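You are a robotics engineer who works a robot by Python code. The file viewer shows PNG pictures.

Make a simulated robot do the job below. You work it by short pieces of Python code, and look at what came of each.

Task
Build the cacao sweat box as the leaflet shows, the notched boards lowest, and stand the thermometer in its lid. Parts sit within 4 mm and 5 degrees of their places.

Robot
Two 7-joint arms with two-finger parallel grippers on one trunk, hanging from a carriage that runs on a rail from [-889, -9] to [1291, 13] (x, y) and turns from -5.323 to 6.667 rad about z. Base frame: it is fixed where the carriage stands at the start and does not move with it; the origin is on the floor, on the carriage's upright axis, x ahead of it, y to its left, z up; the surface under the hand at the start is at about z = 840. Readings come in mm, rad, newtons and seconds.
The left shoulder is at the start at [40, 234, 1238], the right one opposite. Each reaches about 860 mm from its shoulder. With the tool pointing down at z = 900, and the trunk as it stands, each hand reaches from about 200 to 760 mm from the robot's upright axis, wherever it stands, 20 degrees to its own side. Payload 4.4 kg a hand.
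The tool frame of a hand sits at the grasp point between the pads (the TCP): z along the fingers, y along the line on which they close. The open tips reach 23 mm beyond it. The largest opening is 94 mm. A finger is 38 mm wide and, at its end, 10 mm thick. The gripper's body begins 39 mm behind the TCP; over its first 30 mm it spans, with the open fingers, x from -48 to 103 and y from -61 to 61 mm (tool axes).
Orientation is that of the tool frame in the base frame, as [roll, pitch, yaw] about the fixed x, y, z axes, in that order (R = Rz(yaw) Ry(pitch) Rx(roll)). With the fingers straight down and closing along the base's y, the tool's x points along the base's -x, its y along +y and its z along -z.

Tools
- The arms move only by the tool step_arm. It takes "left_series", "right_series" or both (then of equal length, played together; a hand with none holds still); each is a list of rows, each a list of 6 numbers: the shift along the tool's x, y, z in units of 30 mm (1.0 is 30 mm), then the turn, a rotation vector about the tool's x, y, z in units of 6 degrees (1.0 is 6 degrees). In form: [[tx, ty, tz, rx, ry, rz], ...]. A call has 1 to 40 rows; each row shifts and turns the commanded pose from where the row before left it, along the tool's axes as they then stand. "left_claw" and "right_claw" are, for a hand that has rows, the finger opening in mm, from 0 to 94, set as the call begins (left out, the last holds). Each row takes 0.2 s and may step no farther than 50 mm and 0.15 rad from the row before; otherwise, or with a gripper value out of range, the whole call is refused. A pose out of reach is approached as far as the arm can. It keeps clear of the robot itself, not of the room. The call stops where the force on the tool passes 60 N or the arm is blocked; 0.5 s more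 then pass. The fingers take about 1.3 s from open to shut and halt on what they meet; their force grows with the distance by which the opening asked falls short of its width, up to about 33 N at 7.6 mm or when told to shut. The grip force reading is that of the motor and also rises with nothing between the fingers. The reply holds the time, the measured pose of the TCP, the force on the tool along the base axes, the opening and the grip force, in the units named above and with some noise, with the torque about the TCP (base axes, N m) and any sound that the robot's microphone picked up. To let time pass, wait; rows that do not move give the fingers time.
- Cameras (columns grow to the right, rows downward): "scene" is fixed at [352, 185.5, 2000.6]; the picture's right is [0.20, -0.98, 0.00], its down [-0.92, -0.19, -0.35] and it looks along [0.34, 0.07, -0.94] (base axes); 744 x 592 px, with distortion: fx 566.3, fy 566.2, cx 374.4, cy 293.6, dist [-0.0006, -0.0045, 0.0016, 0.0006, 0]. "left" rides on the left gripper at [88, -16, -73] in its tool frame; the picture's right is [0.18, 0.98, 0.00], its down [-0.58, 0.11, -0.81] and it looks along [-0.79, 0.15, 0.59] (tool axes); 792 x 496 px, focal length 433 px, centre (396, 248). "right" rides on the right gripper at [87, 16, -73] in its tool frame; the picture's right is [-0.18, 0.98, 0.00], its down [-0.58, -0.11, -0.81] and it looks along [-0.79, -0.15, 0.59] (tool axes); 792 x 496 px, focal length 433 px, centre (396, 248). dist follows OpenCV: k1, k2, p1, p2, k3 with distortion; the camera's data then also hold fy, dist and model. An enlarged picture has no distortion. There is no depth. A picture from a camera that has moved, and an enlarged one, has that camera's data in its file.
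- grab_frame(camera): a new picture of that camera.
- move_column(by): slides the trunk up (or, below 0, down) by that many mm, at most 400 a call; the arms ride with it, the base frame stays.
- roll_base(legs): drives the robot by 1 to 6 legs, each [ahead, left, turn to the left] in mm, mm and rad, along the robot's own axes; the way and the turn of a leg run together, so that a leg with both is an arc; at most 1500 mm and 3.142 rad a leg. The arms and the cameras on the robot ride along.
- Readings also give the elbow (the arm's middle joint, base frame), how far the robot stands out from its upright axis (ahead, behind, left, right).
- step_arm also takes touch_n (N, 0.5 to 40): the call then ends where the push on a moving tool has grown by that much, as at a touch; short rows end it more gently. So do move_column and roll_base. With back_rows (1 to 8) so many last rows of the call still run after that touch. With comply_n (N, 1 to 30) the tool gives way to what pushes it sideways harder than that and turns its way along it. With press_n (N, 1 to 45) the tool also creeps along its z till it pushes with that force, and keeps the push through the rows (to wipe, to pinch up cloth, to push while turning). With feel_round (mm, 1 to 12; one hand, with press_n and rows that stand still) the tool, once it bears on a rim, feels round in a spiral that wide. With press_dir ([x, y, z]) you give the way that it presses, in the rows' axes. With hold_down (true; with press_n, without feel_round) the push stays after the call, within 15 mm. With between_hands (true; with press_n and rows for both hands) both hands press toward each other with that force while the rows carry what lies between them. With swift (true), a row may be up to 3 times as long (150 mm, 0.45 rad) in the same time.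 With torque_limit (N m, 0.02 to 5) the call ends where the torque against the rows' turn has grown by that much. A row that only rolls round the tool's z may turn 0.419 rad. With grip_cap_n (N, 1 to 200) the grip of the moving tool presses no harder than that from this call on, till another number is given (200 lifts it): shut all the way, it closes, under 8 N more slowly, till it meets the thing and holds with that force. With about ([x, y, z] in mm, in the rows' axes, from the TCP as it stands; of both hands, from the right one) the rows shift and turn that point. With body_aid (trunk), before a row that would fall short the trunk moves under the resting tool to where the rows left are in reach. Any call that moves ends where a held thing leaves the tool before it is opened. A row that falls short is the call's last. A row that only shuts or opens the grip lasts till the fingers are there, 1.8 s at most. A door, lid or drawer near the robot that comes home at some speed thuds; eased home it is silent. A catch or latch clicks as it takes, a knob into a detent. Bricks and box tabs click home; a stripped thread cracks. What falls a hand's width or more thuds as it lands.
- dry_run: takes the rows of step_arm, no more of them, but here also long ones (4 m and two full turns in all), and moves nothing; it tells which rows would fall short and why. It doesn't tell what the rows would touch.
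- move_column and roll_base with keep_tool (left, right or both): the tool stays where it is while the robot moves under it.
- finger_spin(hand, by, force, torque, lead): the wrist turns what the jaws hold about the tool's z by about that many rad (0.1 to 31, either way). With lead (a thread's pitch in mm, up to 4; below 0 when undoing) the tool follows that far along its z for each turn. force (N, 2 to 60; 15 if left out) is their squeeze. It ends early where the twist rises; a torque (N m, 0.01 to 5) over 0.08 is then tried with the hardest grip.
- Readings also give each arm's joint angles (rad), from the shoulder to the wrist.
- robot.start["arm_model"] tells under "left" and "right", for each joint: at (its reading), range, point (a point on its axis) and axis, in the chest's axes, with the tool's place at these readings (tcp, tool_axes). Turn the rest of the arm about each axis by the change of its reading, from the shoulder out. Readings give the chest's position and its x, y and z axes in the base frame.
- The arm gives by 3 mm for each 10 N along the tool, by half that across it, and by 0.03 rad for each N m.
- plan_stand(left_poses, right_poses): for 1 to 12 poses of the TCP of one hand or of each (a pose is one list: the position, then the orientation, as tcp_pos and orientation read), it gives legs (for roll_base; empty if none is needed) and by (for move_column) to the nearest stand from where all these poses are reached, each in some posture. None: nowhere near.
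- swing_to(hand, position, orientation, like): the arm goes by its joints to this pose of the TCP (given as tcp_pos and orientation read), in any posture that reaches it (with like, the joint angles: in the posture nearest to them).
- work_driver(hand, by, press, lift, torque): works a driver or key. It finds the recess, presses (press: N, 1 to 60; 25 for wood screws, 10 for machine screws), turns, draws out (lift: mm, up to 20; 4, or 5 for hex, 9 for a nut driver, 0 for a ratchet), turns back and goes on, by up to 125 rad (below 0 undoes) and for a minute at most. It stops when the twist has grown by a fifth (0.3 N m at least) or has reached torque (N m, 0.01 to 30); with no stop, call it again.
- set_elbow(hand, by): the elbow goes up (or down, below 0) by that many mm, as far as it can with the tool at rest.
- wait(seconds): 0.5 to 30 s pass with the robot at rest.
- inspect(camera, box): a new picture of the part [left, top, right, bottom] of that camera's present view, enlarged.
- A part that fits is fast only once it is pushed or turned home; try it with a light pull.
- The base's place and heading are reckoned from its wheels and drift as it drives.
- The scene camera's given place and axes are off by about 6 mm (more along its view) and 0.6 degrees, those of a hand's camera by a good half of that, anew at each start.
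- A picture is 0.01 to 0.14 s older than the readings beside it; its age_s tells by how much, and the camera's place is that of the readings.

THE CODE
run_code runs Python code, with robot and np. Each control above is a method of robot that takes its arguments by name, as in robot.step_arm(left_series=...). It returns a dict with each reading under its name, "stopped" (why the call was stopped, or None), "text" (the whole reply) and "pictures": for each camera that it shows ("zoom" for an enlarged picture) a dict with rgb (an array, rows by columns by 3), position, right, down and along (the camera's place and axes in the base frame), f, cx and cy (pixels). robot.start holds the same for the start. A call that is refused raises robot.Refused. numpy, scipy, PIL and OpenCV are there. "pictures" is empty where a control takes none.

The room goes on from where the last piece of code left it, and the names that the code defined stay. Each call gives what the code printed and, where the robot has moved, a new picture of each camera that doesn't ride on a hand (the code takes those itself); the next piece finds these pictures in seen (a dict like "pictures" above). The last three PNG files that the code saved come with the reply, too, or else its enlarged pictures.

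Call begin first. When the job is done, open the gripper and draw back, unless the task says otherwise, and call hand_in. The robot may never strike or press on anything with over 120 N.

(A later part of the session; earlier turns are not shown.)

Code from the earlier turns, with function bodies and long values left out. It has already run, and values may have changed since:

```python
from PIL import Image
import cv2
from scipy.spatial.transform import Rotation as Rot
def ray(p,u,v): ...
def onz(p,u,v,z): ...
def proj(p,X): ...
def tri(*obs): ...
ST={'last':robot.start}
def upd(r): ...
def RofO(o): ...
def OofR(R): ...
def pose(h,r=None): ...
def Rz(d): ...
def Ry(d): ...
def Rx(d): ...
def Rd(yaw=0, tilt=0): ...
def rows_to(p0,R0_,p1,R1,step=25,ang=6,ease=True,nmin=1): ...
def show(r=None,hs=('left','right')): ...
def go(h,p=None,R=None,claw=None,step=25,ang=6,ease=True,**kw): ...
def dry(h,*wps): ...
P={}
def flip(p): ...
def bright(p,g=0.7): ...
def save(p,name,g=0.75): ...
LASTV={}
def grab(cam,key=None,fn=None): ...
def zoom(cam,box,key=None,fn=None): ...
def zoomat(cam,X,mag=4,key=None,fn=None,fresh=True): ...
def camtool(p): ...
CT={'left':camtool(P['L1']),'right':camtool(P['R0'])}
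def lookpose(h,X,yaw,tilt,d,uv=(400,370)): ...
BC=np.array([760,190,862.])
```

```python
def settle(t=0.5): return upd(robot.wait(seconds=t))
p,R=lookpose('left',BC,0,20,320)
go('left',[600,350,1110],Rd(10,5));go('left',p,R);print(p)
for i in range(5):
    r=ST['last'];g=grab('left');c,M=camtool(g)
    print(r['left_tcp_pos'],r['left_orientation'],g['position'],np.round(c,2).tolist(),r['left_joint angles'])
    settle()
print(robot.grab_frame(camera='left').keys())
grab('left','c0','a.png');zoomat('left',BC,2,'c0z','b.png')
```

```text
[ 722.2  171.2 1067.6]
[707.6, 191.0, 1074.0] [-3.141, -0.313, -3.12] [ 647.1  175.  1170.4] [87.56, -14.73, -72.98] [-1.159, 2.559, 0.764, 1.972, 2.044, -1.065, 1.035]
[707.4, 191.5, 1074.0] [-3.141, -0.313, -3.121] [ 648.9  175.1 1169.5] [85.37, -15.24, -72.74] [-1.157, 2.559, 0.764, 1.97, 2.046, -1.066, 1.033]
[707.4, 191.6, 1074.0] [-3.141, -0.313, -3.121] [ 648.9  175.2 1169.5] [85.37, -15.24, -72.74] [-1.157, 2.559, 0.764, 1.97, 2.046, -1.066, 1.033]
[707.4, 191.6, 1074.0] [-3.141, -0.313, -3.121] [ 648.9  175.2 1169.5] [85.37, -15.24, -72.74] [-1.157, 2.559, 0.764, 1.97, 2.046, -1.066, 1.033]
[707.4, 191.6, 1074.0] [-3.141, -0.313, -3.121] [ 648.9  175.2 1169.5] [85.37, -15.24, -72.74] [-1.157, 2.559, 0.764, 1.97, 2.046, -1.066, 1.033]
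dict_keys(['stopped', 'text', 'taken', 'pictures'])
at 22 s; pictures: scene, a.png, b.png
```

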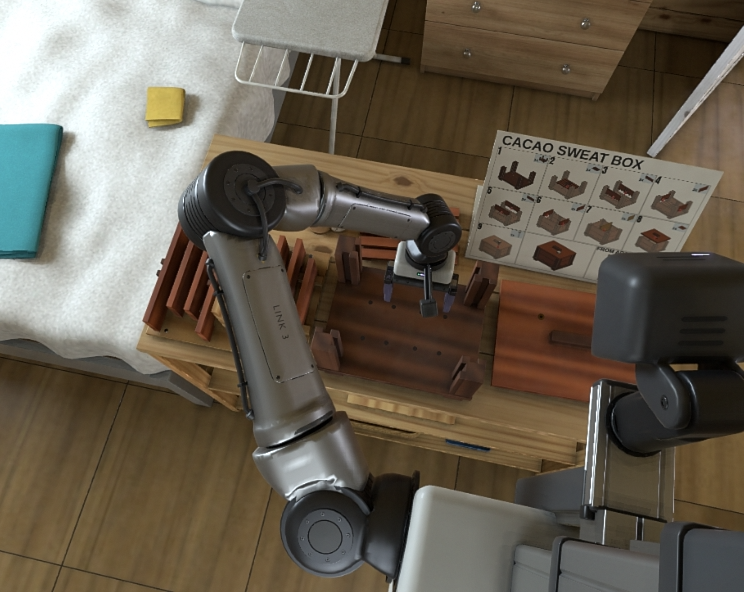

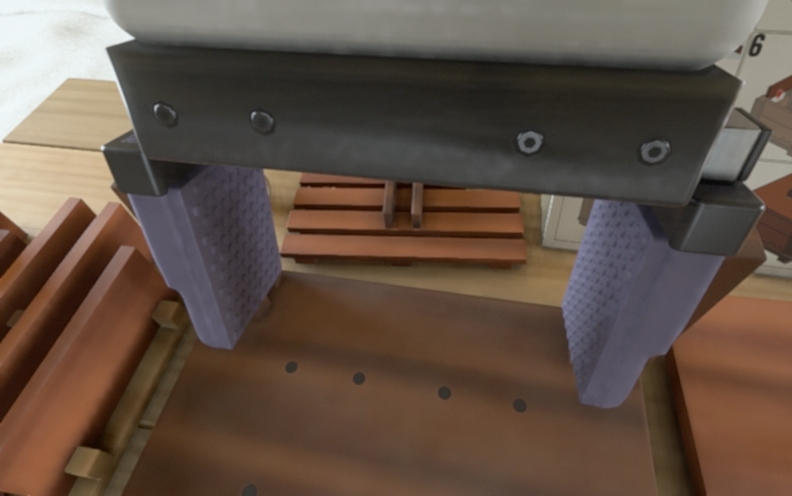

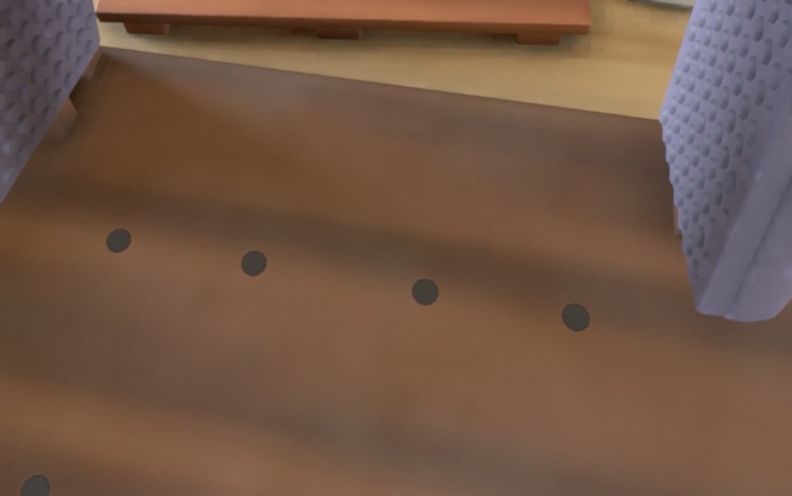

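```python
from scipy.optimize import least_squares
AM=robot.start['arm_model']
def fk(h,q,chest=None,links=False):
    m=AM[h];R=np.eye(3);t=np.zeros(3);pts=[]
    for i in range(7):
        a=np.array(m['axis'][i]);a=a/np.linalg.norm(a);c=np.array(m['point'][i])
        pts.append(R@c+t)
        Ri=Rot.from_rotvec(a*(q[i]-m['at'][i])).as_matrix()
        t=t+R@(c-Ri@c);R=R@Ri
    p=R@np.array(m['tcp'])+t;Rt=R@np.array(m['tool_axes']).T
    r=ST['last'];C=np.array(r['chest axes']).T;c0=np.array(r['chest position'],float)
    if chest is not None:c0=np.array([c0[0],c0[1],chest])
    if links:return np.array([C@x+c0 for x in pts+[p]])
    return C@p+c0,C@Rt
def margin(h,q):
    rg=np.array(AM[h]['range']);return np.minimum(q-rg[:,0],rg[:,1]-q)
def ik(h,p,R,q0,chest=None,wc=0.0):
    rg=np.array(AM[h]['range']);mid=rg.mean(1);half=(rg[:,1]-rg[:,0])/2
    def f(q):
        pp,RR=fk(h,q,chest);return np.r_[pp-p,300*Rot.from_matrix(R.T@RR).as_rotvec(),wc*((q-mid)/half)**4,0.02*(q-q0)]
    s=least_squares(f,np.clip(q0,rg[:,0]+1e-3,rg[:,1]-1e-3),bounds=(rg[:,0],rg[:,1]),max_nfev=80)
    return s.x,np.linalg.norm(s.fun[:6])
def f2(a): return np.round(np.array(a,float),2).tolist()
q=np.array(ST['last']['left_joint angles']);print(fk('left',q)[0],pose('left')[0]);print(fk('left',q,links=True))
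for name,p,R in [('rackL',[720,700,925],Rd(0)),('rackLup',[720,700,1050],Rd(0)),('rackR',[720,410,915],Rd(0)),('boxN',[660,190,1050],Rd(-90)),('boxNlo',[660,190,925],Rd(-90)),('boxF',[840,190,1050],Rd(90)),('boxFlo',[840,190,925],Rd(90)),('boxR',[750,70,1050],Rd(0)),('boxRlo',[750,70,925],Rd(0)),('slat',[940,210,880],Rd(0))]:
  for ch in [1310,1400]:
    out=[]
    for q0 in ([-0.8,1.4,0.6,2.0,1.3,-1.5,1.0],[0.5,1.2,-0.5,1.8,1.3,-1.5,0.5],[1.5,0.8,-1.5,1.8,1.3,-1.5,0]):
        q,e=ik('left',np.array(p,float),R,np.array(q0),ch,wc=3);out.append((round(margin('left',q).min(),2),round(e,1),f2(q),f2(fk('left',q,ch,True)[3])))
    print(name,ch,max(out))
```

```text
[ 707.7  191.9 1073.1] [ 707.4  191.6 1074. ]
[[ 326.6  164.4 1308.7]
 [ 326.4  237.3 1308.7]
 [ 412.1  299.5 1346.4]
 [ 632.   426.5 1418.5]
 [ 692.4  357.8 1359.7]
 [ 757.5  192.9 1227.2]
 [ 740.6  192.5 1174.9]
 [ 707.7  191.9 1073.1]]
rackL 1310 (np.float64(0.82), np.float64(0.0), [0.78, 1.23, -1.12, 0.98, 1.53, -1.18, -0.3], [441.97, 581.03, 1211.35])
rackL 1400 (np.float64(0.62), np.float64(0.0), [0.65, 1.0, -0.92, 0.65, 1.42, -1.12, -0.48], [476.02, 539.49, 1234.06])
rackLup 1310 (np.float64(0.64), np.float64(0.0), [1.15, 1.39, -1.35, 1.19, 1.57, -1.37, -0.22], [415.31, 601.0, 1277.4])
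rackLup 1400 (np.float64(0.79), np.float64(0.0), [0.87, 1.29, -1.19, 1.06, 1.56, -1.22, -0.27], [433.24, 589.43, 1323.62])
rackR 1310 (np.float64(0.73), np.float64(0.0), [0.87, 1.17, -1.36, 1.79, 1.2, -1.21, 0.66], [463.92, 570.07, 1202.33])
rackR 1400 (np.float64(0.9), np.float64(0.0), [0.67, 1.03, -1.26, 1.58, 1.1, -1.11, 0.59], [467.69, 544.36, 1235.72])
boxN 1310 (np.float64(0.23), np.float64(0.0), [1.44, 0.87, -1.75, 2.28, 1.32, -1.42, -0.13], [588.13, 503.83, 1268.99])
boxN 1400 (np.float64(0.35), np.float64(0.0), [1.15, 0.84, -1.69, 2.17, 1.09, -1.39, -0.19], [573.53, 496.49, 1286.11])
boxNlo 1310 (np.float64(0.41), np.float64(0.0), [1.05, 0.82, -1.65, 2.1, 1.02, -1.37, -0.22], [564.57, 491.7, 1169.35])
boxNlo 1400 (np.float64(0.61), np.float64(0.0), [0.8, 0.76, -1.54, 1.9, 0.86, -1.3, -0.34], [535.88, 472.54, 1195.06])
boxF 1310 (np.float64(0.44), np.float64(0.0), [1.43, 0.66, -1.65, 1.64, 1.45, -1.42, 2.56], [638.22, 442.0, 1264.41])
boxF 1400 (np.float64(0.51), np.float64(0.0), [1.14, 0.61, -1.45, 1.53, 1.22, -1.43, 2.49], [622.45, 427.62, 1268.3])
boxFlo 1310 (np.float64(0.56), np.float64(0.0), [1.03, 0.58, -1.36, 1.47, 1.14, -1.43, 2.44], [612.53, 417.45, 1146.03])
boxFlo 1400 (np.float64(0.61), np.float64(0.0), [0.78, 0.45, -1.12, 1.26, 0.89, -1.4, 2.27], [581.29, 375.81, 1161.13])
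boxR 1310 (np.float64(0.63), np.float64(0.0), [1.5, 0.47, -1.76, 1.88, 1.44, -1.38, 1.42], [672.24, 380.71, 1277.86])
boxR 1400 (np.float64(0.65), np.float64(0.0), [1.26, 0.45, -1.72, 1.77, 1.24, -1.36, 1.37], [658.66, 374.12, 1290.06])
boxRlo 1310 (np.float64(0.66), np.float64(0.0), [1.18, 0.44, -1.69, 1.71, 1.17, -1.35, 1.34], [649.37, 369.63, 1170.77])
boxRlo 1400 (np.float64(0.71), np.float64(0.0), [0.95, 0.39, -1.59, 1.51, 0.99, -1.3, 1.21], [617.02, 350.3, 1190.29])
slat 1310 (np.float64(0.72), np.float64(0.0), [1.11, 0.32, -1.43, 0.79, 1.26, -1.26, 0.49], [654.8, 327.05, 1150.93])
slat 1400 (np.float64(0.16), np.float64(7.4), [1.02, 0.04, -1.32, 0.19, 1.24, -1.06, 0.16], [650.28, 224.82, 1209.9])
at 22 s; pictures: none, as the robot has not moved
```

```python
r=upd(robot.move_column(by=70))
go('left',[690,300,1200],Rd(0,0));show(hs=['left'])
q,e=ik('left',np.array([700,330,1200.]),Rd(0),np.array([1.2,0.8,-1.5,1.9,1.3,-1.4,1]),wc=3);print(f2(q),e)
r=upd(robot.swing_to(hand='left',position=[700,330,1200],orientation=[float(x) for x in OofR(Rd(0))],like=[float(x) for x in q]));show()
```

```text
left p [ 690.8  298.9 1200.3] z [-0.001, -0.001, -1.0] yaw 0.03 F [0.0, -0.5, 0.4] T [0.02, 0.0, 0.0] gap 94.0 gf 0.1 
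   q [-0.826, 2.217, 0.571, 2.225, 1.719, -1.04, 1.037] elb [520.0, 529.4, 1522.5]
[1.63, 1.21, -1.69, 2.17, 1.55, -1.5, 0.96] 0.013659747369670506
left p [ 699.9  329.6 1199.8] z [0.002, -0.003, -1.0] yaw 0.09 F [-0.3, 0.0, -0.6] T [-0.02, -0.02, -0.01] gap 94.0 gf 0.1 
   q [1.543, 1.213, -1.606, 2.169, 1.529, -1.522, 0.955] elb [486.1, 575.7, 1378.4]
right p [ 669.1 -324.5 1368.8] z [-0.0, 0.0, -1.0] yaw 0.15 F [0.8, -0.7, 0.1] T [-0.02, -0.04, 0.0] gap 94.0 gf 0.0 
   q [1.735, 1.215, -1.286, 2.18, -1.262, 1.892, -2.119] elb [484.7, -571.1, 1418.5]
at 31 s; pictures: scene
```

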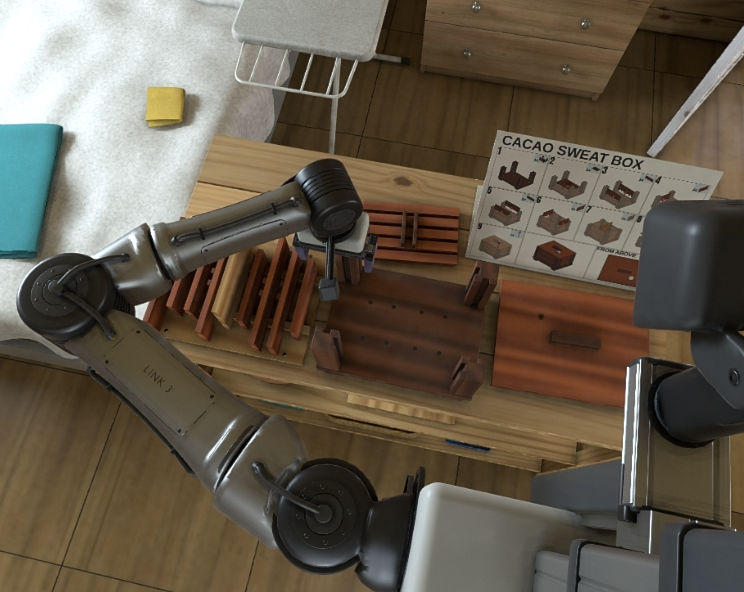

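```python
sb=P['s_base']
HP=[(262,247),(335,261),(425,278),(500,293),(237,361),(312,376),(404,394),(480,409)]
H0=np.array([onz(sb,u,v,862) for u,v in HP]);print(H0)
BC=H0.mean(0)
def sheet(keys,fn,cols=3,sc=0.66):
    ims=[cv2.resize(bright(P[k] if isinstance(k,str) else k,0.75),None,fx=sc,fy=sc,interpolation=cv2.INTER_AREA) for k in keys]
    h=max(i.shape[0] for i in ims);w=max(i.shape[1] for i in ims)
    rows=int(np.ceil(len(ims)/cols));o=np.zeros((rows*h,cols*w,3),'uint8')
    for i,m in enumerate(ims):o[i//cols*h:i//cols*h+m.shape[0],i%cols*w:i%cols*w+m.shape[1]]=m
    Image.fromarray(o).save(fn)
keys=[]
for i,(yaw,tilt,d) in enumerate([(80,20,330),(45,5,380),(0,25,320),(-45,10,350),(-90,20,330),(-140,20,330)]):
    p,R=lookpose('left',BC,yaw,tilt,d,(400,365));p[2]=max(p[2],1070)
    r=go('left',p,R,step=30,ang=8);settle();show(hs=['left'])
    grab('left',f'cl{i}');zoom('left',[198,248,594,496],f'cl{i}z');keys.append(f'cl{i}z')
    print(f2(camtool(P[f'cl{i}'])[0]),p)
sheet(keys,'a.png')
```

```text
[[746.5 274.2 862. ]
 [746.5 224.4 862. ]
 [746.7 163.6 862. ]
 [746.3 113.1 862. ]
 [665.8 274.2 862. ]
 [665.6 224.2 862. ]
 [665.7 163.4 862. ]
 [665.6 113.4 862. ]]
left p [ 716.7  145.1 1076. ] z [-0.059, -0.332, -0.941] yaw 80.01 F [0.7, 1.0, 0.1] T [-0.01, -0.01, -0.02] gap 94.0 gf 0.0 
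   q [1.258, 0.819, -1.641, 2.014, 1.435, -1.103, 2.564] elb [588.5, 489.6, 1296.4]
[86.99, -15.94, -72.94] [ 718.5  146.8 1076. ]
left p [ 636.4   89.  1100.1] z [-0.065, -0.065, -0.996] yaw 44.96 F [0.7, -0.1, -0.1] T [0.03, 0.01, 0.0] gap 94.0 gf 0.1 
   q [1.379, 0.599, -1.754, 2.227, 1.323, -1.37, 2.435] elb [647.6, 423.2, 1312.1]
[84.89, -16.3, -72.8] [ 635.7   87.2 1098.9]
left p [ 686.4  174.2 1067.2] z [-0.418, 0.002, -0.909] yaw 0.03 F [0.2, 0.1, -0.7] T [0.03, 0.01, 0.01] gap 94.0 gf 0.0 
   q [1.346, 0.707, -1.773, 1.89, 1.696, -1.463, 1.157] elb [622.6, 456.0, 1309.9]
[87.85, -15.53, -73.01] [ 683.   174.5 1070. ]
left p [ 624.2  243.  1084.1] z [-0.126, 0.124, -0.984] yaw -45.11 F [-0.5, 0.0, 1.1] T [0.02, -0.02, -0.01] gap 94.0 gf 0.0 
   q [1.422, 0.955, -1.878, 2.302, 1.318, -1.463, 0.597] elb [562.7, 525.8, 1334.6]
[87.58, -15.69, -73.23] [ 626.6  241.6 1082.6]
left p [ 685.9  239.4 1075.4] z [-0.002, 0.34, -0.94] yaw -90.00 F [0.3, 0.7, -0.1] T [0.02, -0.03, -0.02] gap 94.0 gf 0.0 
   q [1.506, 0.771, -1.983, 2.142, 1.225, -1.562, -0.131] elb [614.4, 476.7, 1347.2]
[86.91, -17.34, -74.76] [ 685.7  238.  1076. ]
left p [ 726.4  236.3 1076.7] z [0.264, 0.222, -0.939] yaw -140.11 F [-0.8, -1.1, 0.2] T [-0.01, -0.01, -0.01] gap 94.0 gf 0.0 
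   q [1.62, 0.778, -2.129, 2.155, 0.984, -1.321, -0.909] elb [614.2, 483.0, 1380.0]
[88.21, -17.24, -74.12] [ 726.8  237.8 1076. ]
at 48 s; pictures: scene, a.png
```

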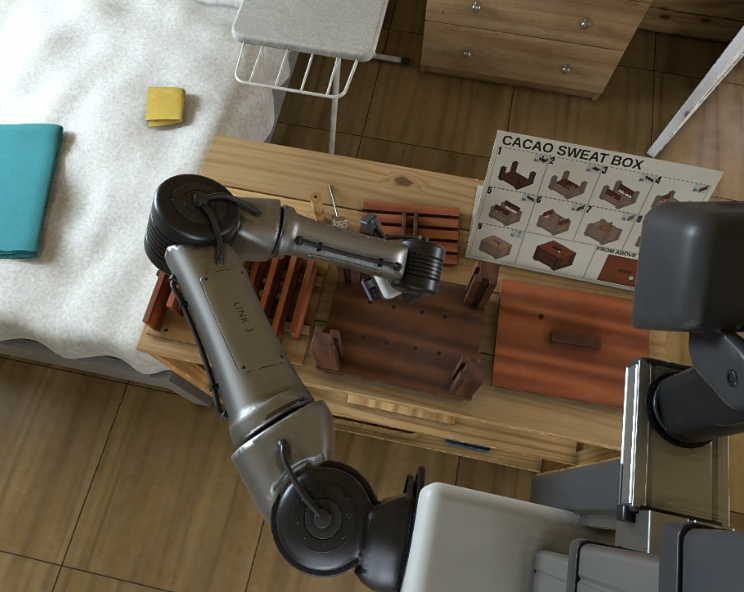

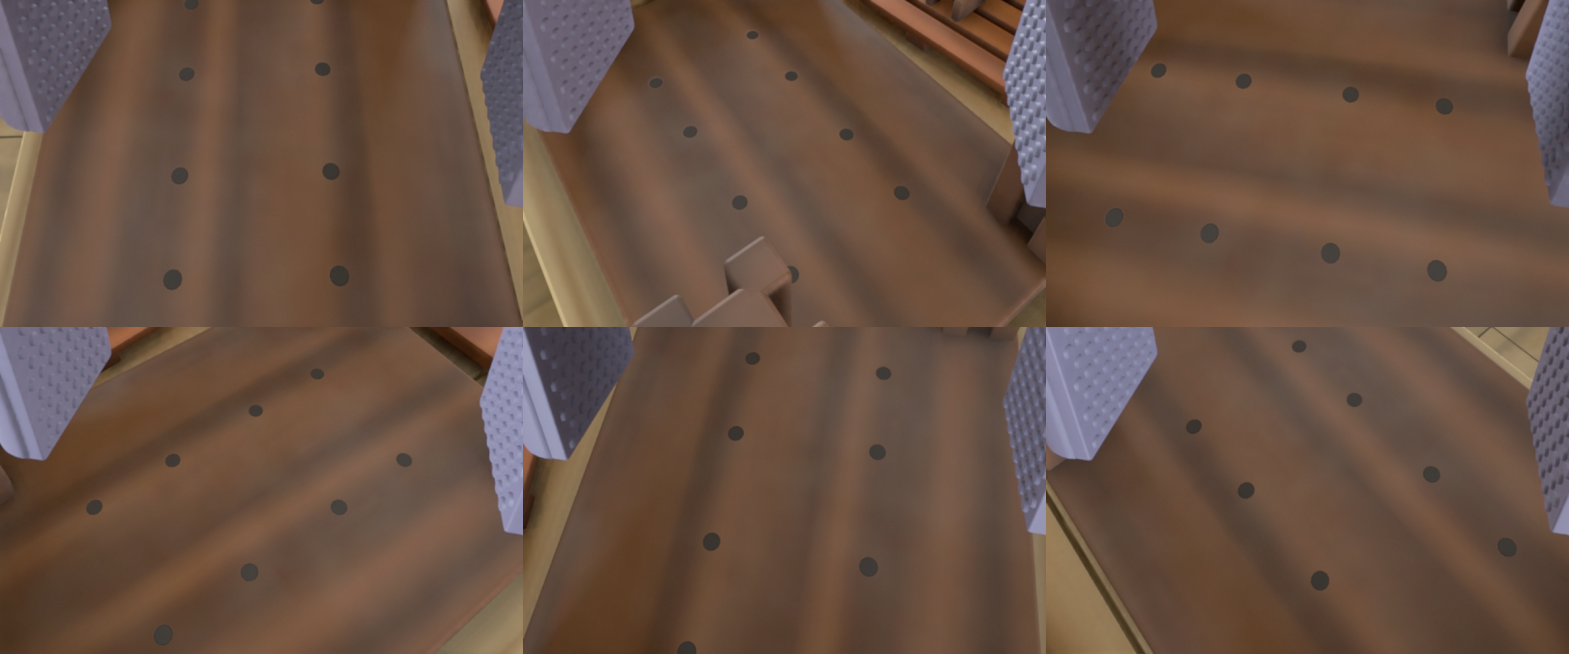

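```python
from scipy import ndimage as ndi
def blobs(p,amin=60,amax=2500):
    a=np.asarray(p['rgb']).astype(float);a=cv2.GaussianBlur(a,(0,0),1.2)
    s=(a[...,0]-a[...,1])/(a.sum(2)+1)
    m=(s<0.04)&(a.sum(2)<260)
    lab,n=ndi.label(m);out=[]
    for i,sl in enumerate(ndi.find_objects(lab)):
        mm=lab[sl]==i+1;A=mm.sum()
        if not amin<A<amax or sl[0].start==0 or sl[1].start==0 or sl[0].stop==m.shape[0] or sl[1].stop==m.shape[1]:continue
        ys,xs=np.nonzero(mm);C=np.cov(xs,ys);ev=np.linalg.eigvalsh(C)
        if abs(A/(4*np.pi*np.sqrt(ev.prod()))-1)>0.02 or ev[1]/ev[0]>3.5:continue
        out.append((xs.mean()+sl[1].start+0.5,ys.mean()+sl[0].start+0.5,A))
    return np.array(out)
def holes(c,yaw): return np.array([c+Rz(yaw)@np.array([x,y,0]) for x in (40,-40) for y in (80,30,-30,-80)])
def match(p,Hs,tol=45):
    b=blobs(p);u=proj(p,Hs);o=[]
    if len(b)==0:return o
    for j in range(len(Hs)):
        d=np.linalg.norm(b[:,:2]-u[j],axis=1)
        if d.min()<tol:o.append((j,*b[d.argmin(),:2]))
    return o
Hg=holes(np.array([703,194,872.]),0)
OBS={k:match(P[k],Hg) for k in keys+['c0z']}
for k in OBS:print(k,[(j,f2(np.array([u,v])-proj(P[k],Hg[j])[0])) for j,u,v in OBS[k]])
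def camM(p): return np.array(p['position'],float),np.stack([p['right'],p['down'],p['along']],1)
def setcam(p,c,M):
    q=dict(p);q['position']=c;q['right'],q['down'],q['along']=M.T;return q
c_n=np.array([87.5,-16,-73.]);M_n=Rot.from_matrix(np.array([camtool(P[k])[1] for k in keys])).mean().as_matrix()
def src(p,mode):
    if mode=='cam':return camM(p)
    t,R=p['tcp'];return t+R@c_n,R@M_n
for mode in ['cam','tcp']:
    def res(x):
        Hs=holes(x[6:9],x[9]);o=[]
        for k in OBS:
            c,M=src(P[k],mode);q=setcam(P[k],c+M@x[:3],M@Rot.from_rotvec(np.radians(x[3:6])).as_matrix())
            for j,u,v in OBS[k]:o+=list(proj(q,Hs[j])[0]-[u,v])
        return np.r_[o,x[:3]/3,x[3:6]/0.4]
    s=least_squares(res,np.r_[np.zeros(6),703,194,872,0]);print(mode,f2(s.x),s.fun[:-6].std())
```

```text
cl0z [(5, [-6.42, -39.5])]
cl1z [(4, [-19.17, -27.23]), (5, [-19.89, -31.3])]
cl2z [(0, [-34.47, -3.35]), (2, [-35.28, -5.7]), (4, [-36.8, -2.56]), (5, [-36.71, -4.3]), (6, [-37.18, -6.35]), (7, [-38.36, -8.63])]
cl3z [(2, [-19.65, 10.11]), (3, [-17.98, 7.75]), (4, [-23.43, 22.99]), (5, [-20.04, 17.77]), (6, [-17.35, 13.37]), (7, [-16.09, 10.45])]
cl4z [(5, [17.09, 29.49]), (6, [13.84, 22.2]), (7, [11.27, 17.47])]
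cl5z [(5, [41.35, 7.69]), (6, [34.97, 5.93]), (7, [29.71, 4.86])]
c0z []
cam [-4.53, 0.7, -4.19, -0.13, 0.47, 0.08, 698.86, 207.66, 877.24, 0.38] 0.9640841657936952
tcp [-7.17, 3.13, -1.84, 0.07, 0.99, -0.04, 699.45, 207.21, 873.86, 0.25] 1.1382390357677943
at 48 s; pictures: none, as the robot has not moved
```

```python
def refine_blob(p,u,v,rad=26):
    a=np.asarray(p['rgb']).astype(float);H,W=a.shape[:2]
    l,t=int(u-rad),int(v-rad)
    if l<0 or t<0 or l+2*rad>W or t+2*rad>H:
        l=min(max(l,0),W-2*rad);t=min(max(t,0),H-2*rad)
    b=cv2.GaussianBlur(a[t:t+2*rad,l:l+2*rad],(0,0),1.0);s=b[...,0]-b[...,1]
    lo,hi=np.percentile(s,3),np.percentile(s,60)
    if hi-lo<7:return None
    m=s<(lo+hi)/2;lab,n=ndi.label(m)
    if n==0:return None
    i=np.argmax(np.bincount(lab.ravel())[1:])+1;mm=lab==i
    if mm[0].any() or mm[-1].any() or mm[:,0].any() or mm[:,-1].any():return None
    ys,xs=np.nonzero(mm)
    if len(xs)<20:return None
    ev=np.linalg.eigvalsh(np.cov(xs,ys))
    if abs(len(xs)/(4*np.pi*np.sqrt(ev.prod()))-1)>0.015:return None
    return xs.mean()+l+0.5,ys.mean()+t+0.5
def corr(p,x,mode='cam'):
    c,M=src(p,mode);return setcam(p,c+M@x[:3],M@Rot.from_rotvec(np.radians(x[3:6])).as_matrix())
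x0=np.array([-4.53,0.7,-4.19,-0.13,0.47,0.08,698.86,207.66,877.24,0.38])
def findholes(p,Hs):
    o=[]
    for j,u in enumerate(proj(p,Hs)):
        if 5<u[0]<787 and 5<u[1]<491:
            b=refine_blob(p,*u)
            if b and np.hypot(*(np.array(b)-u))<16:o.append((j,*b))
    return o
OBS={k:findholes(corr(P[k],x0),holes(x0[6:9],x0[9])) for k in keys+['c0z']}
print({k:len(v) for k,v in OBS.items()})
for mode in ['cam','tcp']:
    def res(x):
        Hs=holes(x[6:9],x[9]);o=[]
        for k in OBS:
            q=corr(P[k],x,mode)
            for j,u,v in OBS[k]:o+=list(proj(q,Hs[j])[0]-[u,v])
        return np.r_[o,x[:3]/3,x[3:6]/0.4]
    s=least_squares(res,x0);print(mode,f2(s.x),s.fun[:-6].std())
    Hs=holes(s.x[6:9],s.x[9])
    for k in OBS:
        q=corr(P[k],s.x,mode);e=np.array([onz(q,u,v,s.x[8])-Hs[j] for j,u,v in OBS[k]]);print(k,f2(e.mean(0)[:2]),f2(e.std(0)[:2]))
```

```text
{'cl0z': 6, 'cl1z': 7, 'cl2z': 8, 'cl3z': 8, 'cl4z': 6, 'cl5z': 7, 'c0z': 4}
cam [-3.36, -1.43, -3.74, -0.46, 0.11, -0.56, 698.76, 207.37, 877.71, 1.07] 1.195652221020243
cl0z [-0.41, -0.82] [0.07, 0.18]
cl1z [0.35, 0.41] [0.19, 0.2]
cl2z [0.36, -0.07] [0.03, 0.09]
cl3z [0.22, 0.45] [0.11, 0.25]
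cl4z [-0.59, -0.5] [0.09, 0.14]
cl5z [-0.04, 0.39] [0.24, 0.08]
c0z [-0.16, 0.12] [0.1, 0.38]
tcp [-5.2, 1.85, -1.08, -0.19, 0.56, -0.55, 699.06, 206.99, 873.42, 0.85] 1.4996216161254714
cl0z [-0.76, -0.14] [0.17, 0.11]
cl1z [-0.26, 0.16] [0.33, 0.09]
cl2z [0.81, -0.36] [0.2, 0.08]
cl3z [0.69, -0.4] [0.11, 0.06]
cl4z [-0.36, 0.79] [0.06, 0.15]
cl5z [0.05, 0.41] [0.2, 0.1]
c0z [-0.97, -0.12] [0.26, 0.08]
at 48 s; pictures: none, as the robot has not moved
```

```python
def src(p,mode='avg'):
    h=p.get('hand','left')
    cn,Mn=CN[h]
    if mode=='cam':return camM(p)
    t,R=p['tcp'];c1,M1=t+R@cn,R@Mn
    if mode=='tcp':return c1,M1
    c2,M2=camM(p);return (c1+c2)/2,Rot.from_matrix(np.array([M1,M2])).mean().as_matrix()
CN={'left':(c_n,M_n),'right':CT['right']}
def res(x):
    Hs=holes(x[6:9],x[9]);o=[]
    for k in OBS:
        q=corr(P[k],x,'avg')
        for j,u,v in OBS[k]:o+=list(proj(q,Hs[j])[0]-[u,v])
    return np.r_[o,x[:3]/1.5,x[3:6]/0.2]
s=least_squares(res,x0);print(f2(s.x),s.fun[:-6].std())
HE={'left':s.x[:6].copy(),'right':np.zeros(6)}
def C(k):
    p=P[k] if isinstance(k,str) else k
    return p if p.get('hand','scene')=='scene' else corr(p,HE[p['hand']],'avg')
BC=s.x[6:9].copy();BY=s.x[9]
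def B(x,y,z=0): return BC+Rz(BY)@np.array([x,y,z],float)
p,R=lookpose('left',B(100,130,120),10,20,220,(400,380));print(p)
go('left',p,R,step=30,ang=8);settle();show(hs=['left'])
grab('left','pFL0','a.png');zoomat('left',B(100,130,110),3,'pFL0z','b.png')
```

```text
[-3.26, 0.41, -2.24, -0.31, 0.2, -0.37, 698.92, 207.2, 875.44, 0.85] 1.1333191261991138
[ 794.7  330.5 1107.6]
left p [ 796.6  330.3 1108.7] z [-0.337, -0.061, -0.939] yaw 10.03 F [-0.1, -0.3, 0.9] T [0.01, -0.02, -0.04] gap 94.0 gf 0.0 
   q [1.51, 0.885, -1.82, 1.543, 1.799, -1.515, 0.794] elb [587.6, 507.4, 1360.3]
at 53 s; pictures: scene, a.png, b.png
```

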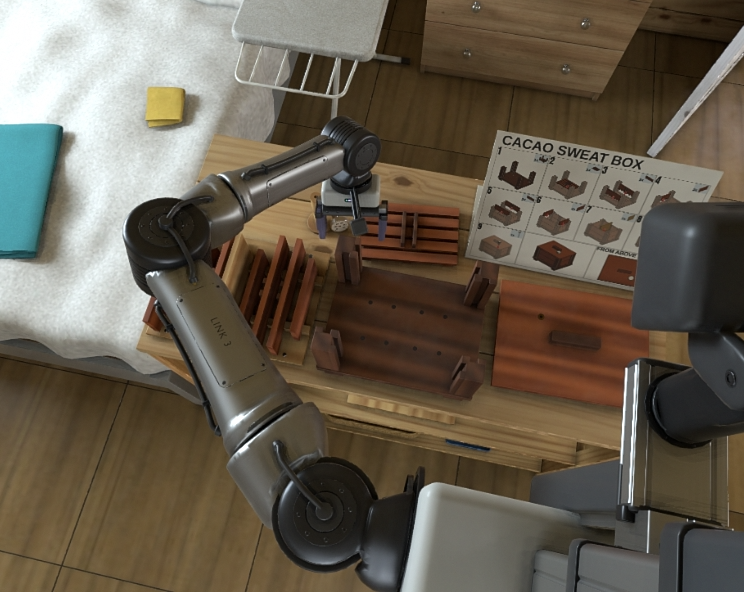

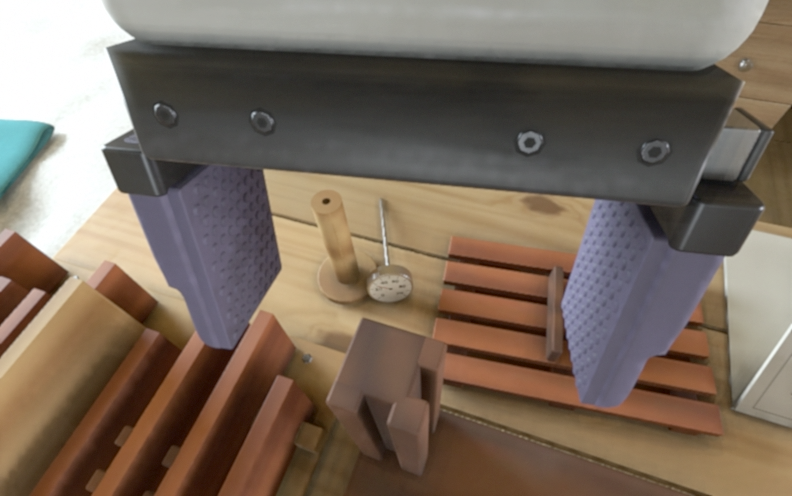

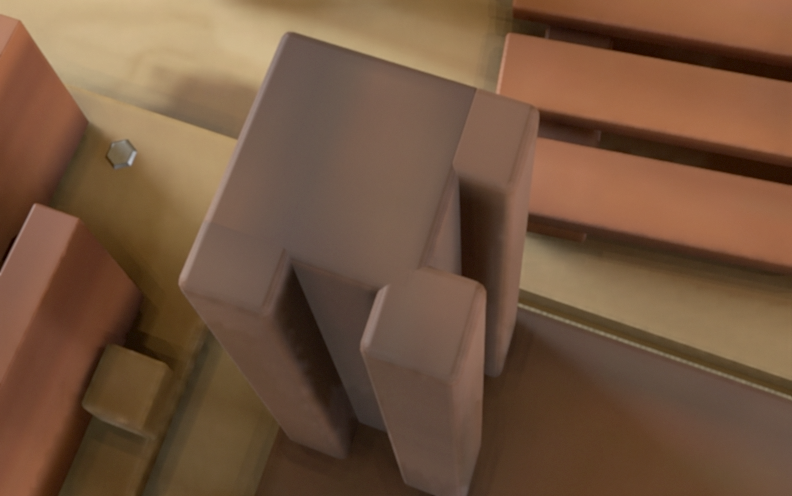

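```python
keys=['pFL0z']
for name,X,yaw in [('pFL1',B(95,125,120),80),('pNL1',B(-95,125,120),80),('pFR0',B(95,-125,120),10),('pFR1',B(95,-125,120),-80),('pNR1',B(-95,-125,120),-80)]:
    p,R=lookpose('left',X,yaw,20,220,(400,380))
    r=go('left',p,R,step=30,ang=8);settle();print(name,p,pose('left')[0],f2(ST['last']['left_joint angles']))
    grab('left',name);zoomat('left',X-[0,0,10],3,name+'z');keys.append(name+'z')
sheet(keys,'a.png')
```

```text
pFL1 [ 799.   328.7 1107.6] [ 799.4  329.5 1107.9] [1.5, 1.04, -1.81, 1.67, 1.85, -1.14, 1.91]
pNL1 [ 609.   325.9 1107.6] [ 607.8  324.7 1103.6] [1.45, 1.44, -1.87, 2.3, 1.56, -1.04, 2.19]
pFR0 [ 793.5   75.4 1107.6] [ 791.8   75.1 1112.4] [1.48, 0.4, -1.78, 1.5, 1.85, -1.44, 1.23]
pFR1 [ 787.6   85.9 1107.6] [ 789.7   85.4 1103.3] [1.56, 0.3, -1.91, 1.62, 1.51, -1.58, -0.07]
pNR1 [ 597.6   83.1 1107.6] [ 597.8   83.  1109.8] [1.54, 0.32, -1.93, 2.22, 1.49, -1.6, 0.52]
at 70 s; pictures: scene, a.png
```

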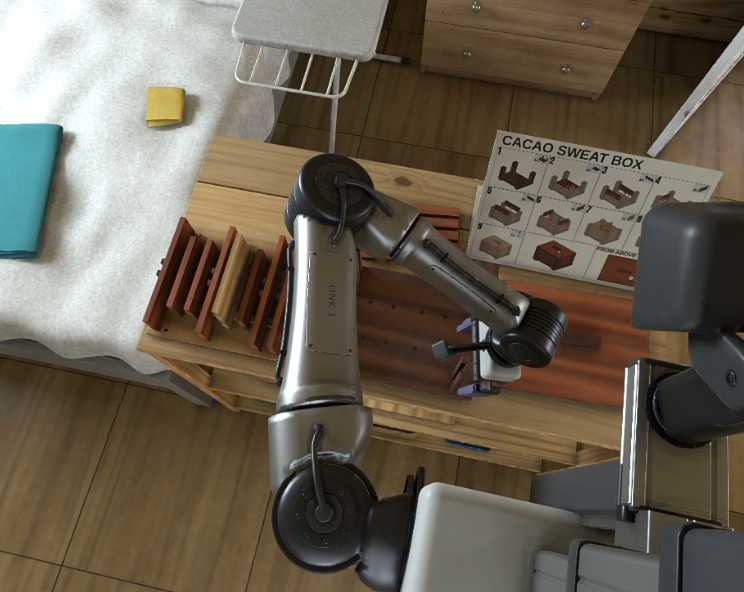

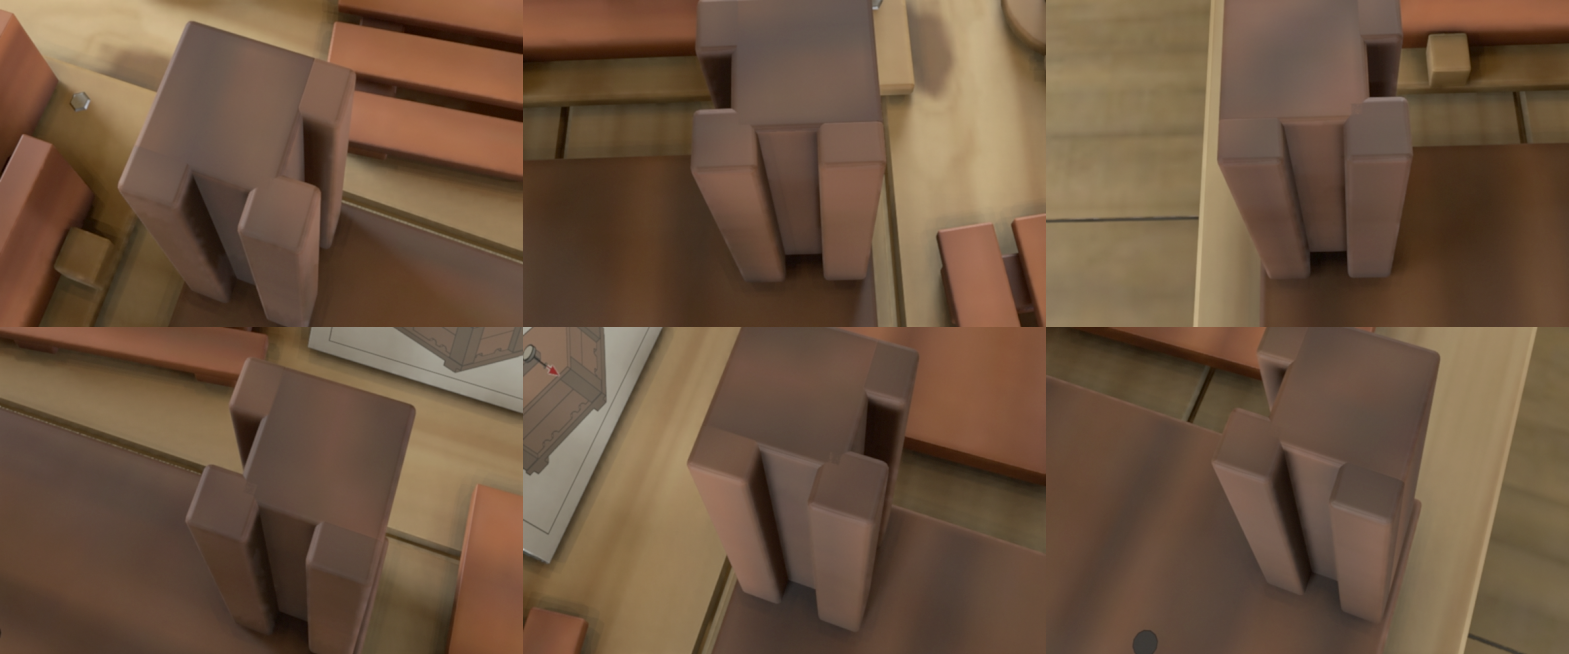

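```python
X,e=tri((C('pFL0z'),452,376),(C('pFL1z'),260,252));print(X,e,Rz(-BY)@(X-BC))
X,e=tri((C('pFL0z'),538,109),(C('pFL1z'),548,243));print(X,e,Rz(-BY)@(X-BC))
X,e=tri((C('pFR0z'),283,294),(C('pFR1z'),437,272));print(X,e,Rz(-BY)@(X-BC))
def ortho(p,O,U,V,ur,vr,s=6,grid=10,g=0.7,lab=True):
    # picture right = +U, picture up = +V
    O,U,V=map(lambda a:np.array(a,float),(O,U,V))
    us=ur[0]+(np.arange(int((ur[1]-ur[0])*s))+0.5)/s;vs=vr[1]-(np.arange(int((vr[1]-vr[0])*s))+0.5)/s
    uu,vv=np.meshgrid(us,vs);X=O+uu[...,None]*U+vv[...,None]*V
    px=(proj(p,X.reshape(-1,3))-0.5).reshape(uu.shape+(2,)).astype('float32')
    im=cv2.remap(bright(p,g),px[...,0],px[...,1],cv2.INTER_CUBIC)
    if grid:
        ov=im.copy()
        for u in np.arange(np.ceil(ur[0]/grid)*grid,ur[1],grid):
            x=int(round((u-ur[0])*s-0.5));cv2.line(ov,(x,0),(x,im.shape[0]),(0,255,255),1)
            if lab:cv2.putText(im,'%d'%u,(x+2,12),0,0.4,(255,255,0),1);cv2.putText(ov,'%d'%u,(x+2,12),0,0.4,(255,255,0),1)
        for v in np.arange(np.ceil(vr[0]/grid)*grid,vr[1],grid):
            y=int(round((vr[1]-v)*s-0.5));cv2.line(ov,(0,y),(im.shape[1],y),(0,255,255),1)
            if lab:cv2.putText(im,'%d'%v,(2,y-2),0,0.4,(255,255,0),1);cv2.putText(ov,'%d'%v,(2,y-2),0,0.4,(255,255,0),1)
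        im=cv2.addWeighted(im,0.7,ov,0.3,0)
    return im
def tile(ims,fn,cols=3):
    h=max(i.shape[0] for i in ims)+4;w=max(i.shape[1] for i in ims)+4
    rows=int(np.ceil(len(ims)/cols));o=np.zeros((rows*h,cols*w,3),'uint8')
    for i,m in enumerate(ims):o[i//cols*h:i//cols*h+m.shape[0],i%cols*w:i%cols*w+m.shape[1]]=m
    Image.fromarray(o).save(fn)
def top(k,z,xr,yr,s=6,grid=10,O=None,yaw=None):
    # top view in box frame: right = -y, up = +x ; labels on the top edge are -y
    O=np.array([BC[0],BC[1],z]) if O is None else np.array([O[0],O[1],z]);R=Rz(BY if yaw is None else yaw)
    return ortho(C(k),O,-R[:,1],R[:,0],(-yr[1],-yr[0]),xr,s,grid)
zt=X[2]
tile([top(k,zt,sorted((sx*55,sx*125)),sorted((sy*90,sy*160)),7) for k,sx,sy in [('pFL0z',1,1),('pFL1z',1,1),('pNL1z',-1,1),('pFR0z',1,-1),('pFR1z',1,-1),('pNR1z',-1,-1)]],'a.png')
```

```text
[ 772.6  321.4 1020.1] [0.2, 0.2] [ 75.4 113.1 144.7]
[ 813.7  321.8 1019.2] [0.7, 0.7] [116.5 112.9 143.8]
[ 781.1   94.6 1008.6] [6.3, 6.3] [  80.5 -113.8  133.2]
at 70 s; pictures: a.png
```

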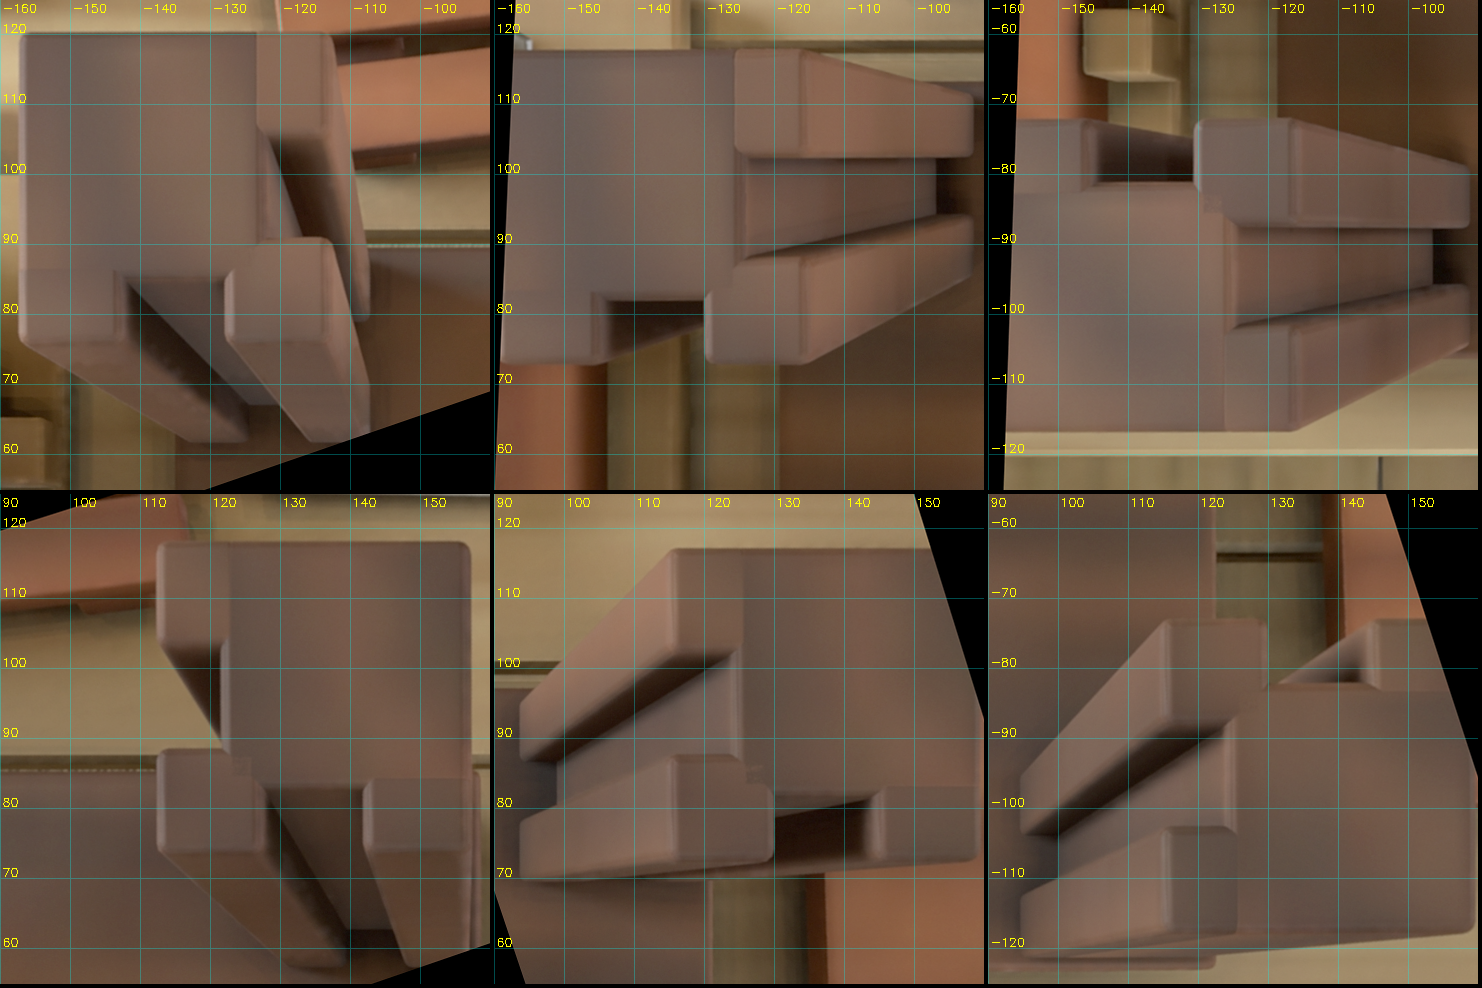

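```python
zt=1016
tile([top(k,zt,sorted((sx*60,sx*120)),sorted((sy*100,sy*160)),8,5) for k,sx,sy in [('pFL0z',1,1),('pFL1z',1,1),('pNL1z',-1,1),('pFR0z',1,-1),('pFR1z',1,-1),('pNR1z',-1,-1)]],'a.png')
```

```text
at 70 s; pictures: a.png
```

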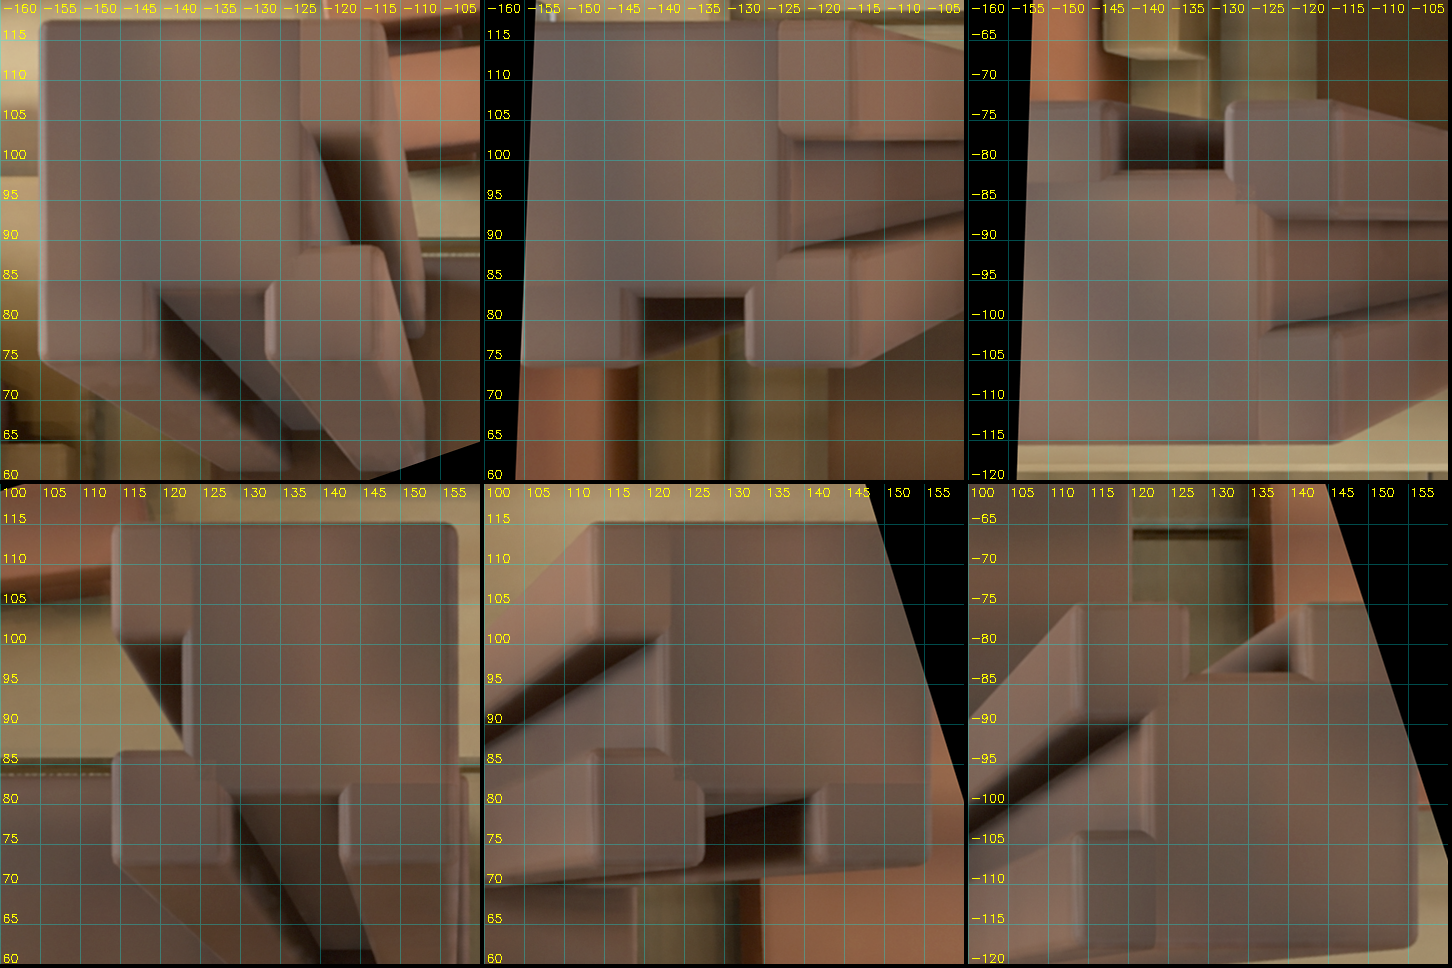

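```python
BC=B(-0.3,-0.2,0);BY=0.3
keys=[]
SC=np.array([935,222,865.])
for name,X,yaw,tilt,d in [('sl0',SC,-5,15,340),('sl1',SC,-70,15,340)]:
    p,R=lookpose('left',X,yaw,tilt,d,(400,340));p[2]=max(p[2],1090)
    print(name,p,dry('left',(p,R)))
    r=go('left',p,R,step=30,ang=8);settle();print(pose('left')[0],f2(ST['last']['left_joint angles']))
    grab('left',name);zoomat('left',X,2,name+'z');keys+=[name,name+'z']
sheet(keys,'a.png',2,1)
```

```text
sl0 [ 850.1  205.4 1090. ] every row is in reach
[ 849.7  203.9 1088.9] [1.48, 0.56, -1.81, 1.38, 1.72, -1.47, 0.71]
sl1 [ 884.   291.9 1090. ] every row is in reach
[ 883.   291.5 1091.5] [1.54, 0.62, -1.92, 1.35, 1.51, -1.44, -0.47]
at 77 s; pictures: scene, a.png
```

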